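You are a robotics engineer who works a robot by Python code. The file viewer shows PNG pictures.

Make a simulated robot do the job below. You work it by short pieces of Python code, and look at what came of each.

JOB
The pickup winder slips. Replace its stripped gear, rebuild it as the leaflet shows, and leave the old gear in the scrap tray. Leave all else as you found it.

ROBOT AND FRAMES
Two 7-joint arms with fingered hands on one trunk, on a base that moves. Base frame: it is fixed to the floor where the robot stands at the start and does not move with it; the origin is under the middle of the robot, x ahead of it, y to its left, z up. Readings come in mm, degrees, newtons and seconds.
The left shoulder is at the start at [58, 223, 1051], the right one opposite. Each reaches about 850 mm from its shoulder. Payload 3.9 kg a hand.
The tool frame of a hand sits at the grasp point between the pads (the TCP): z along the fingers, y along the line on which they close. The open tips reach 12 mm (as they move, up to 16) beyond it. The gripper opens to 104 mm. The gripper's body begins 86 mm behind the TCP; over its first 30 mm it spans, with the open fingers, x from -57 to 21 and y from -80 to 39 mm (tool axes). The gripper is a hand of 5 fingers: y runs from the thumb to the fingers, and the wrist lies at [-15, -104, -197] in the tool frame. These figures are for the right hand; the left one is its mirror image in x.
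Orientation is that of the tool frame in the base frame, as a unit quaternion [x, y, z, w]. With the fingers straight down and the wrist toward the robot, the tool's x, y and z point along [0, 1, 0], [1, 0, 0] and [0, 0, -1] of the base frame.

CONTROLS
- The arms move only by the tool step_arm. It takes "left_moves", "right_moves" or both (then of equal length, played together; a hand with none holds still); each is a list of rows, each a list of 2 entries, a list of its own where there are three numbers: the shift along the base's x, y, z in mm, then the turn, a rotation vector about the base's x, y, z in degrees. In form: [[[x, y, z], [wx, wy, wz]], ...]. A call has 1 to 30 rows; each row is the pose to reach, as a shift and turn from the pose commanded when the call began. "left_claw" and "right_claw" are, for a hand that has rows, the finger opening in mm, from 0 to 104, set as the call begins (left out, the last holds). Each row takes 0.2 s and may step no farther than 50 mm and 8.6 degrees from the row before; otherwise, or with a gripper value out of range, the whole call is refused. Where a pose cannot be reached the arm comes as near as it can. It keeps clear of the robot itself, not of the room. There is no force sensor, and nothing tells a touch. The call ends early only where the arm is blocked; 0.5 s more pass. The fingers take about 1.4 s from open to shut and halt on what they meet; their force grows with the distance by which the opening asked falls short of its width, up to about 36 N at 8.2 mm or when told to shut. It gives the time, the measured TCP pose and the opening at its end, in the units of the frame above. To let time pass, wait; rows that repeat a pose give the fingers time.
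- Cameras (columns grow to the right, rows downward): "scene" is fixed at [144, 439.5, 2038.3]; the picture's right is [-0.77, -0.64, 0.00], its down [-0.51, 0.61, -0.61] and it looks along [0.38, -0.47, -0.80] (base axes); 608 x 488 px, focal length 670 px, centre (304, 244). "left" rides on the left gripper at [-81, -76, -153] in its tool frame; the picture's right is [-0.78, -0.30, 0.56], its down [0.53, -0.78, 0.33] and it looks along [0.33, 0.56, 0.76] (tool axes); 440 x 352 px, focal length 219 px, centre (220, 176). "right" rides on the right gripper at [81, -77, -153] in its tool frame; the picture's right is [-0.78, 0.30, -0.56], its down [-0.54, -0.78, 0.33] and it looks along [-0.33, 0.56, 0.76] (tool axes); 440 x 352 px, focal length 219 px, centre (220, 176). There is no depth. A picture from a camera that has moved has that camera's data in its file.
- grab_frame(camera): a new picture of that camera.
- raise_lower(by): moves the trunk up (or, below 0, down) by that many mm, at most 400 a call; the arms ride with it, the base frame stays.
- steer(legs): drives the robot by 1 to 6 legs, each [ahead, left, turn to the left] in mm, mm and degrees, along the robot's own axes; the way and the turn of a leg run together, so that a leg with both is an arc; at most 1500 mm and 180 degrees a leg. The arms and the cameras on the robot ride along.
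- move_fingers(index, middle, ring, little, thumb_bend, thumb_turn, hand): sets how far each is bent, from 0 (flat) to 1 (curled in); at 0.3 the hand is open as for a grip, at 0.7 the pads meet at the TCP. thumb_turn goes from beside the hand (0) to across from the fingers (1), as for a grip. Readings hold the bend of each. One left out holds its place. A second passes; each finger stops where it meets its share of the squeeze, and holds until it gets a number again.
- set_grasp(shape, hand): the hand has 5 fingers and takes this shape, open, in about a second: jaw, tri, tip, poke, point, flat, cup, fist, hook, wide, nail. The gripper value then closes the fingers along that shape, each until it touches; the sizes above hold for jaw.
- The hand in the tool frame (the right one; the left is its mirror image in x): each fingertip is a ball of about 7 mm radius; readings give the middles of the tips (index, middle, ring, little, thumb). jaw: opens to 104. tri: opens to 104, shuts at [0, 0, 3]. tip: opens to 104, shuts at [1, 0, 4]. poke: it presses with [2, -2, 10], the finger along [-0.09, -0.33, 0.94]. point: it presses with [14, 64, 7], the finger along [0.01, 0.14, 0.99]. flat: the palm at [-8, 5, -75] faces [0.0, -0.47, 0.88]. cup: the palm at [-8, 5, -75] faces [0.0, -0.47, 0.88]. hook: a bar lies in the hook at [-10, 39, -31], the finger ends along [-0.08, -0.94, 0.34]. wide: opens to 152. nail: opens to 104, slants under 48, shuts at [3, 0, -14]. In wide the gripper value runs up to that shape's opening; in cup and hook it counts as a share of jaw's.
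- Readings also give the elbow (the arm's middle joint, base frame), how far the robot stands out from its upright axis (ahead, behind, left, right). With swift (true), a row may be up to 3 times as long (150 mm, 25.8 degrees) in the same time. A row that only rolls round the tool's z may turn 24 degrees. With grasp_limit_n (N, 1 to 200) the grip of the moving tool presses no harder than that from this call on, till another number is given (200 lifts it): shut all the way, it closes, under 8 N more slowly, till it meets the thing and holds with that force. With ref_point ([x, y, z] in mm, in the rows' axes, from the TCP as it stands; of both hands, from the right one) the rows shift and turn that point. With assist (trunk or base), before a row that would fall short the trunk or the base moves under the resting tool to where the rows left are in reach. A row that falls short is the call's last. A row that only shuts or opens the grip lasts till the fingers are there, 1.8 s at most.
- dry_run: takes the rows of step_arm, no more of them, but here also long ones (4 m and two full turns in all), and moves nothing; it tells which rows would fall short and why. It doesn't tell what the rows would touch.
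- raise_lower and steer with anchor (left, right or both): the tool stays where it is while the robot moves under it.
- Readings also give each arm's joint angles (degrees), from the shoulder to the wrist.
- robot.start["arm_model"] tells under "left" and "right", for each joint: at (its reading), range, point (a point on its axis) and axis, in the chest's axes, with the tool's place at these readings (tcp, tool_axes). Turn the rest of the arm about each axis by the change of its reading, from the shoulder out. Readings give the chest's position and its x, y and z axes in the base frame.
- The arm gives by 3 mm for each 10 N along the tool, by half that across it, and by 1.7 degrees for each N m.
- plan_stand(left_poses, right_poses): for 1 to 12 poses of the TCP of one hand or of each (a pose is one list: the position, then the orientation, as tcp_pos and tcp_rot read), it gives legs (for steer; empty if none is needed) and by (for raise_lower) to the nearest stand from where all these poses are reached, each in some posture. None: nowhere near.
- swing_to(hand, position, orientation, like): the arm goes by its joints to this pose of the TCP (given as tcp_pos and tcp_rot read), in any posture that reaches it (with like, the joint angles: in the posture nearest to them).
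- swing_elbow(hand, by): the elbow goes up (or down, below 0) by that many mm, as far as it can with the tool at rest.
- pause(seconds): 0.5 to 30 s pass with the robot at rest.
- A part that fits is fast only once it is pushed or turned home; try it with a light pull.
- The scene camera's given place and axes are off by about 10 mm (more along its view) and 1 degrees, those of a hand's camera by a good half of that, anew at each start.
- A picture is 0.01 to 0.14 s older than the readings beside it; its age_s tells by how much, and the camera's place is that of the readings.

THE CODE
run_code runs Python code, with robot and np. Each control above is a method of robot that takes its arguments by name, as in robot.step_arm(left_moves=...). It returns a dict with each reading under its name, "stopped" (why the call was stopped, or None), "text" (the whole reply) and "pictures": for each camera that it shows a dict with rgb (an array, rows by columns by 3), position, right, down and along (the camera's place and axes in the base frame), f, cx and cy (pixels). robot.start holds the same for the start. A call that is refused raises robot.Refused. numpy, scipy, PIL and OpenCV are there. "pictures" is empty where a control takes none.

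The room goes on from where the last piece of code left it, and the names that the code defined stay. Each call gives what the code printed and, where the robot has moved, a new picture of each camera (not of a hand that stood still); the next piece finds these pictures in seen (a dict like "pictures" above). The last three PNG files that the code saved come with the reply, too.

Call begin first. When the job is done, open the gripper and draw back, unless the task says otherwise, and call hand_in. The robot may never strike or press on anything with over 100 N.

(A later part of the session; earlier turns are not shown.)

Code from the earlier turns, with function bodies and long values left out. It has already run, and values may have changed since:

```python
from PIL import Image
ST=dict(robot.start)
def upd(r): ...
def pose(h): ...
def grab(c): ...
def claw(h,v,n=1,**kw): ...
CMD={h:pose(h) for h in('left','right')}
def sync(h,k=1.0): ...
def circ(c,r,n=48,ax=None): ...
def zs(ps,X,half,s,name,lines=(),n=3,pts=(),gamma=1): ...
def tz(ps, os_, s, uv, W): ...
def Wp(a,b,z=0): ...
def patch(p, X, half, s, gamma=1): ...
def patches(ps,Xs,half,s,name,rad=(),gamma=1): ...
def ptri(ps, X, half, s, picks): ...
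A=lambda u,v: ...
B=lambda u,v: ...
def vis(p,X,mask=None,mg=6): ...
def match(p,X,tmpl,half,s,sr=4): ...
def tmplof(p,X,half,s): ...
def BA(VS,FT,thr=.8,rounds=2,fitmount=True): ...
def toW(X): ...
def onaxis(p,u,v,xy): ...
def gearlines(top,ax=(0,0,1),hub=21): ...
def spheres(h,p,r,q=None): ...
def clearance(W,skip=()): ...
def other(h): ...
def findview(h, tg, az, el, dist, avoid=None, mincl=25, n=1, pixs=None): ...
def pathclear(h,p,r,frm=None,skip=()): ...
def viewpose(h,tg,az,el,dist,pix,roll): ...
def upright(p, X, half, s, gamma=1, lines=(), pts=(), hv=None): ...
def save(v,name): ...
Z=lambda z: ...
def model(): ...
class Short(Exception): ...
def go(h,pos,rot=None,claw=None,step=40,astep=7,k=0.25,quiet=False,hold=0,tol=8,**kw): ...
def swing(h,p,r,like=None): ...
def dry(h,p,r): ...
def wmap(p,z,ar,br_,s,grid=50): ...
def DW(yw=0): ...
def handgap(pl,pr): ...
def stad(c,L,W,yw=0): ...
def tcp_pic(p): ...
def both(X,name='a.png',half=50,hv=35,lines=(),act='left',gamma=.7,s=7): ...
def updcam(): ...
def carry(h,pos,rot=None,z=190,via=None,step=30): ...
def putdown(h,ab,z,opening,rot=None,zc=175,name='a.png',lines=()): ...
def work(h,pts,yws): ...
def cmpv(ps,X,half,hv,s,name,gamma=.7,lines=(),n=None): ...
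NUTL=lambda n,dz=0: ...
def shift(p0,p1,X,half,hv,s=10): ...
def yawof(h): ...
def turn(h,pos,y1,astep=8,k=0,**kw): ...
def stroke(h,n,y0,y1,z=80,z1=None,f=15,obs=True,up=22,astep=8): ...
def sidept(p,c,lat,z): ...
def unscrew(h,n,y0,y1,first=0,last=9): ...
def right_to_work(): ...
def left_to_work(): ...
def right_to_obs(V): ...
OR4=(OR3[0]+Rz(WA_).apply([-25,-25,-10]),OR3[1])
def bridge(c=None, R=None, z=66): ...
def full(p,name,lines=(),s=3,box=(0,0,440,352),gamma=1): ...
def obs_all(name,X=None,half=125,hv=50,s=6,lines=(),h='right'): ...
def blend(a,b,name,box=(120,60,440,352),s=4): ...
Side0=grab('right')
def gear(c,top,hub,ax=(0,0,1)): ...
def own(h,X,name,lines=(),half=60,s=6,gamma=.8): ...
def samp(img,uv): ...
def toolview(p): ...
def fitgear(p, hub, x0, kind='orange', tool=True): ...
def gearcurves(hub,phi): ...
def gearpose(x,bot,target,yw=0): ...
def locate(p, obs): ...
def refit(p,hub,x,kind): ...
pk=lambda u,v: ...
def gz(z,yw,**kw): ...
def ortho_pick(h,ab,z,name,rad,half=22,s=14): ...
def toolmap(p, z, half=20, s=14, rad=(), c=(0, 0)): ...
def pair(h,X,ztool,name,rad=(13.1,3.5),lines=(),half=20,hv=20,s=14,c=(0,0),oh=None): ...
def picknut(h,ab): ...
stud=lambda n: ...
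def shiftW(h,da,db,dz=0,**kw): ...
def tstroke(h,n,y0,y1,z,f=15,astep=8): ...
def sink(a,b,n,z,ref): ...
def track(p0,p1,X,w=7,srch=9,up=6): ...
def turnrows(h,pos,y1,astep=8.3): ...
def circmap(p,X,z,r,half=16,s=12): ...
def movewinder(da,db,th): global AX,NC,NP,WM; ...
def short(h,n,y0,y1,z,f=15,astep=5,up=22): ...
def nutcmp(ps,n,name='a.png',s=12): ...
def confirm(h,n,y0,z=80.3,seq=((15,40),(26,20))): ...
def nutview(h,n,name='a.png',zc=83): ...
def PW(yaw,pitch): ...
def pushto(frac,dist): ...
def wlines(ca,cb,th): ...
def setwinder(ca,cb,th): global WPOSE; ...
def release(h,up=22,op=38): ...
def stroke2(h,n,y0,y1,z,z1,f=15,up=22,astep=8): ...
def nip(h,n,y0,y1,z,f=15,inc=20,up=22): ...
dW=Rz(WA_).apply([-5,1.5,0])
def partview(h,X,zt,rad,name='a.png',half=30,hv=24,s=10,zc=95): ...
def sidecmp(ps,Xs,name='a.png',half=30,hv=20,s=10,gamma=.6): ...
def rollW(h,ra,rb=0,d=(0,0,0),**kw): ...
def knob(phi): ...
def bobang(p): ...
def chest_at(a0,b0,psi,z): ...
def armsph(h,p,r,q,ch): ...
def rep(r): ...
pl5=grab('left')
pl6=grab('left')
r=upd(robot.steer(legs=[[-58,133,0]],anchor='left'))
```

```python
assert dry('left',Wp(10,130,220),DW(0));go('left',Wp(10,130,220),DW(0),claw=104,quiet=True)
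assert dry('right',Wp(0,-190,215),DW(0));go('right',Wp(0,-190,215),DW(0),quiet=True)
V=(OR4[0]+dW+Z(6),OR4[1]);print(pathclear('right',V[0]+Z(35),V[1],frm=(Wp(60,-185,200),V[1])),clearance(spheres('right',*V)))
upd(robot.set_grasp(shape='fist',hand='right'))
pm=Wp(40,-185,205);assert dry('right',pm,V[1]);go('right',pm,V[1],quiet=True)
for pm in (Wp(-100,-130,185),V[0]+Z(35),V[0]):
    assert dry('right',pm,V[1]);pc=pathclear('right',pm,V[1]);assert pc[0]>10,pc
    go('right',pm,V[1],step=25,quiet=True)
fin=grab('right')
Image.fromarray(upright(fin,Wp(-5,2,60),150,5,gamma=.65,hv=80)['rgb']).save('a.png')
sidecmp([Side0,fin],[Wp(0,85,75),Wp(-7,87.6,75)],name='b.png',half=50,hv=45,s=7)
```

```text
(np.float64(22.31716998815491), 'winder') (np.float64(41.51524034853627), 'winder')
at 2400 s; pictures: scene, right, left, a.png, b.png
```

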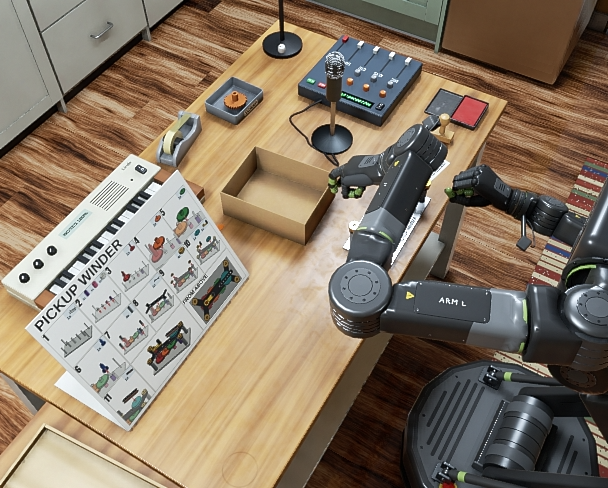

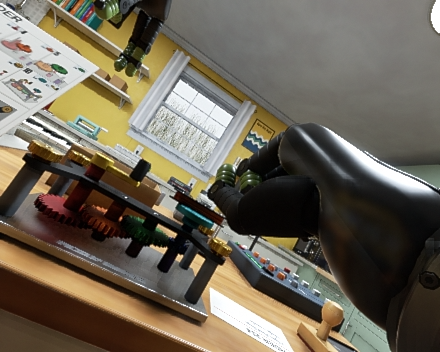

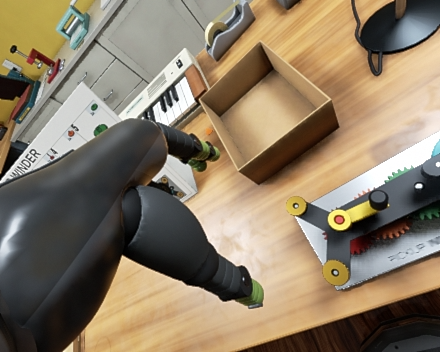

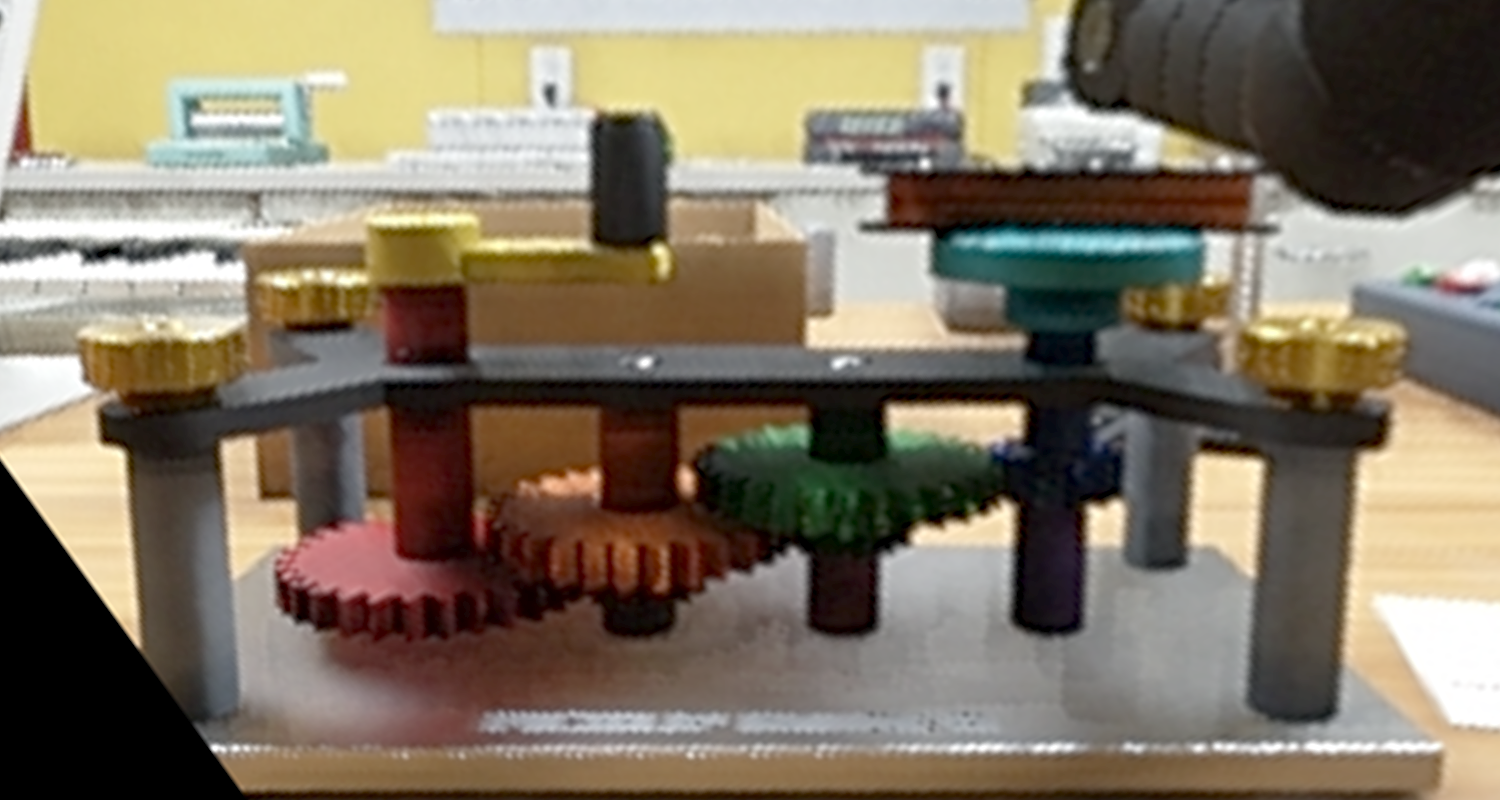

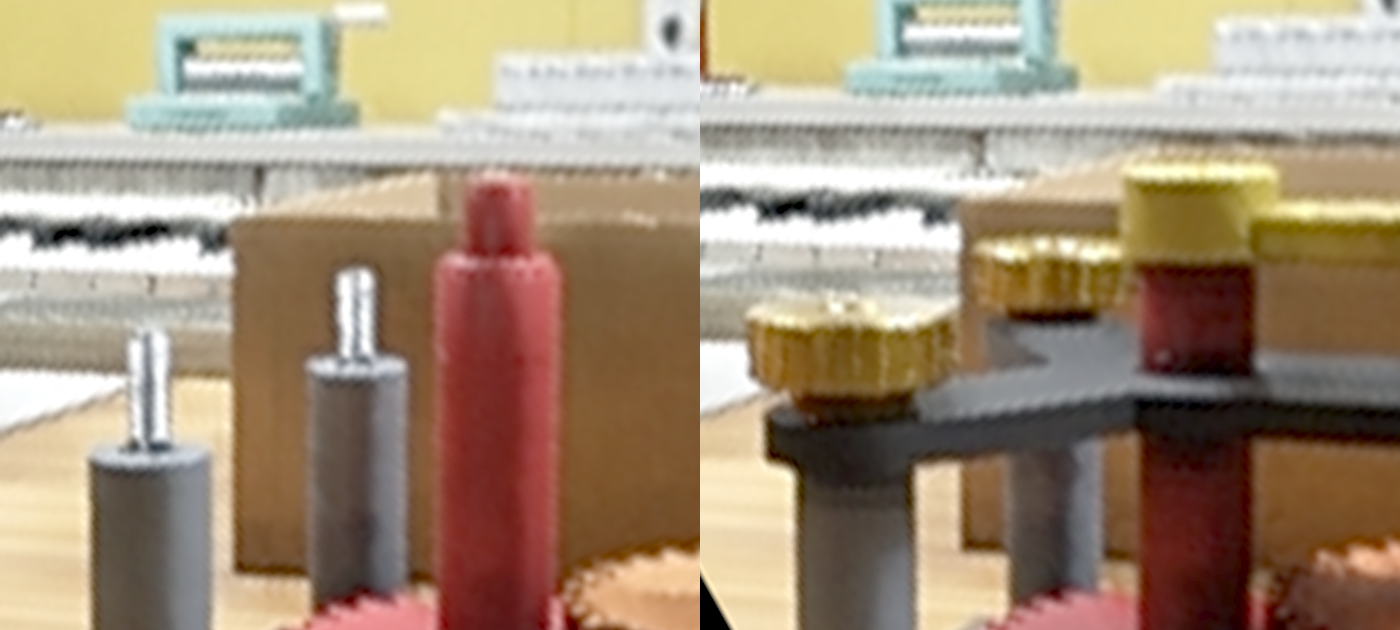

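```python
for pm,rr in ((V[0]+Z(40),V[1]),(Wp(-100,-140,190),V[1]),(Wp(-10,-210,215),V[1]),(Wp(-20,-210,230),DW(0))):
    assert dry('right',pm,rr);go('right',pm,rr,step=30,quiet=True)
upd(robot.set_grasp(shape='jaw',hand='right'));upd(robot.set_grasp(shape='jaw',hand='left'))
assert dry('left',Wp(-20,380,240),DW(0));go('left',Wp(-20,380,240),DW(0),quiet=True)
r=upd(robot.steer(legs=[[-200,0,0]]));rep(r);sync('left');sync('right')
upd(robot.pause(seconds=2))
s0=robot.start['pictures']['scene']['rgb'];s1=grab('scene')['rgb']
up=lambda x:np.array(Image.fromarray(x).resize((912,732),Image.LANCZOS))
Image.fromarray(np.hstack([up(s0),up(s1)])).save('a.png')
Image.fromarray(up(np.clip(np.abs(s0.astype(int)-s1.astype(int))*3,0,255).astype(np.uint8))).save('b.png')
print(ST['left_finger_gap'],ST['right_finger_gap'],toW(pose('right')[0]))
```

```text
None [] base [-662.2  109.9] -0.7 tcp [-223.2  383.7  240.9] gap 103.9 q [ 84  70 -75 125  62 -77  57] elbow [-508.7  631.1  394. ] chest z 1207.9
103.9 103.0 [-220.7 -205.4  230.7]
at 2415 s; pictures: scene, right, left, a.png, b.png
```

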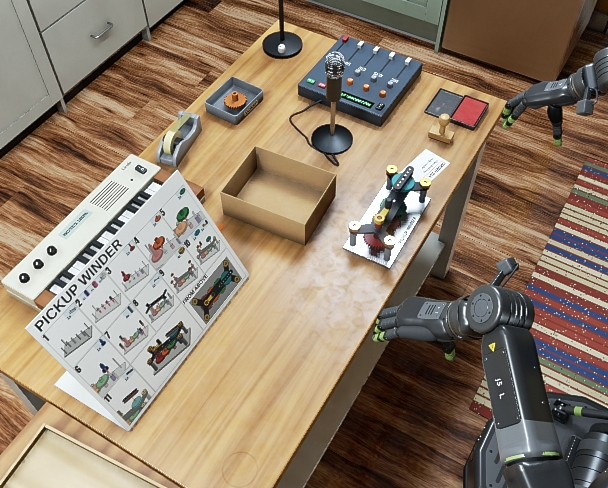

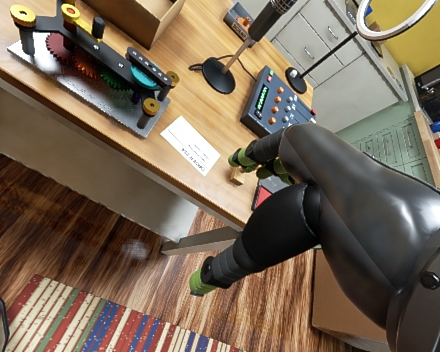

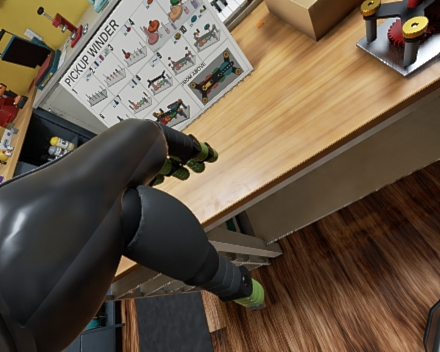

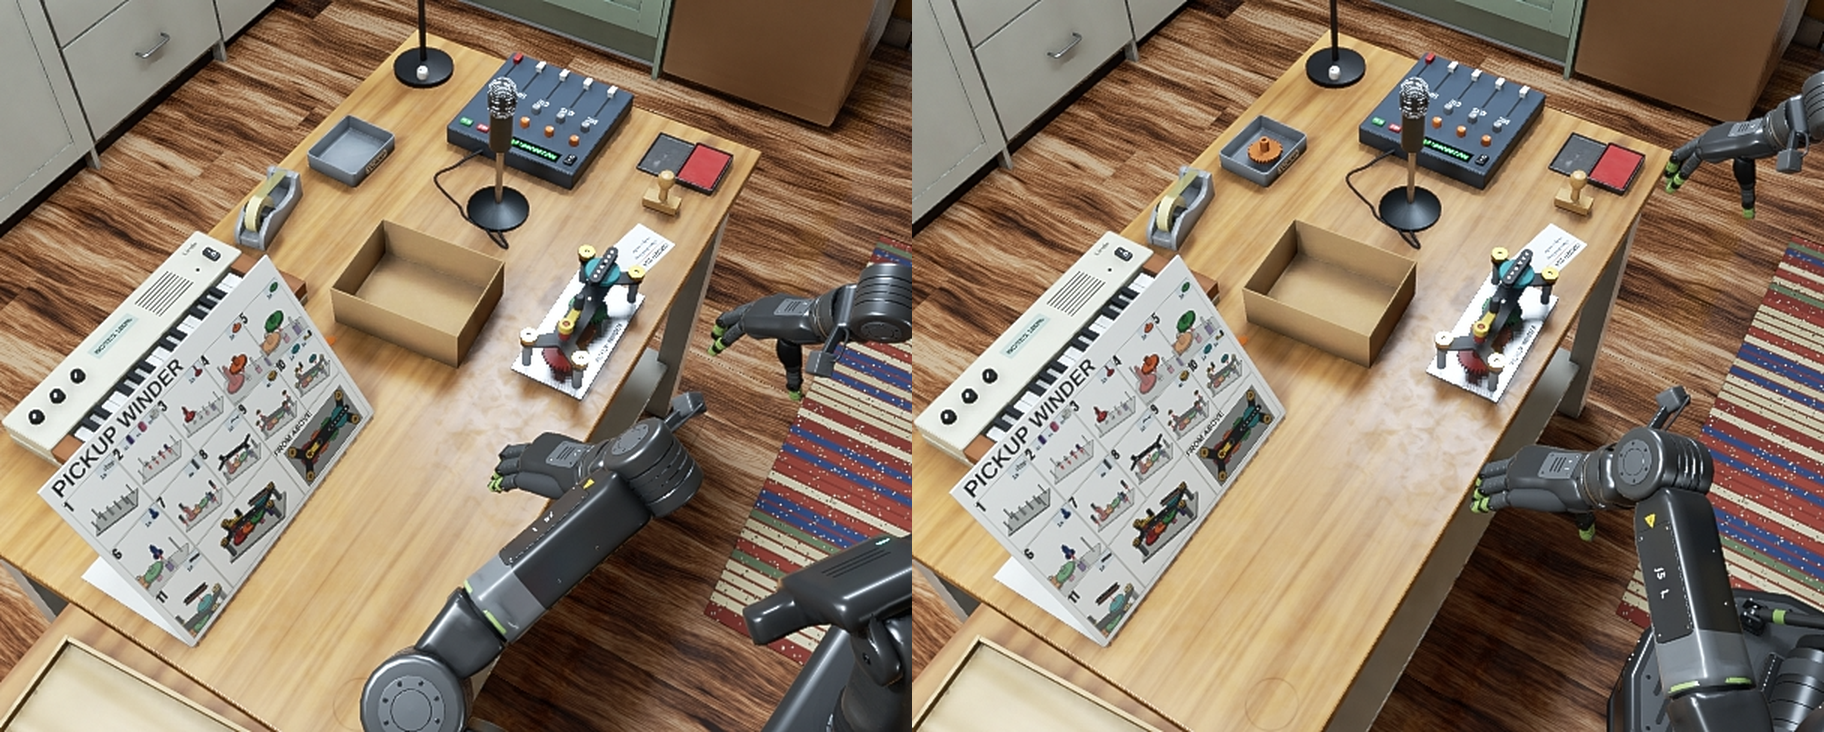

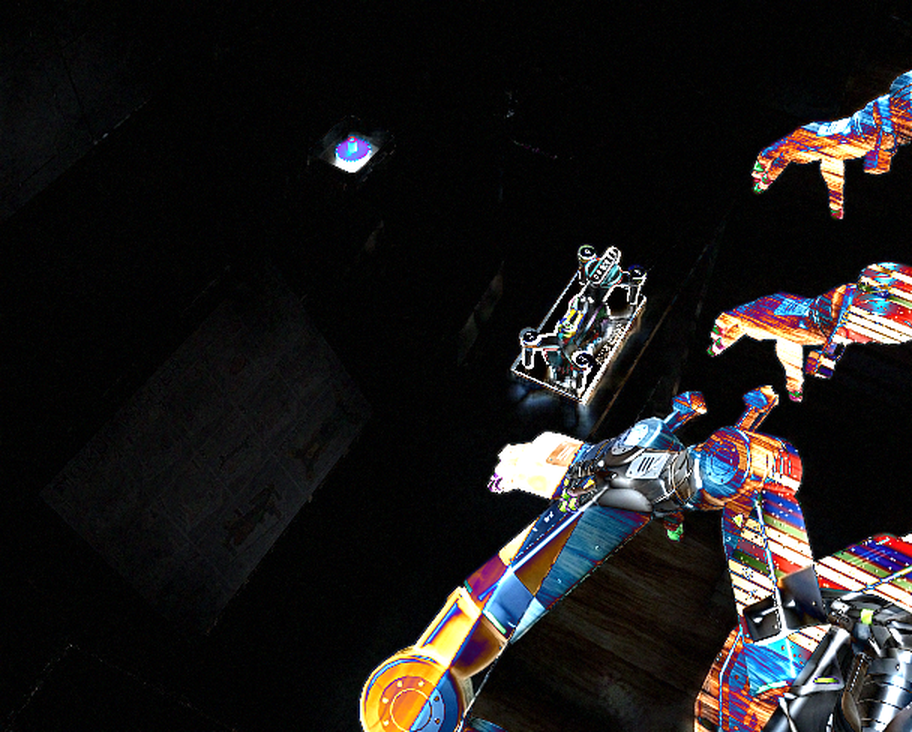

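Request:
hand_in()

```text
Handed in.
```

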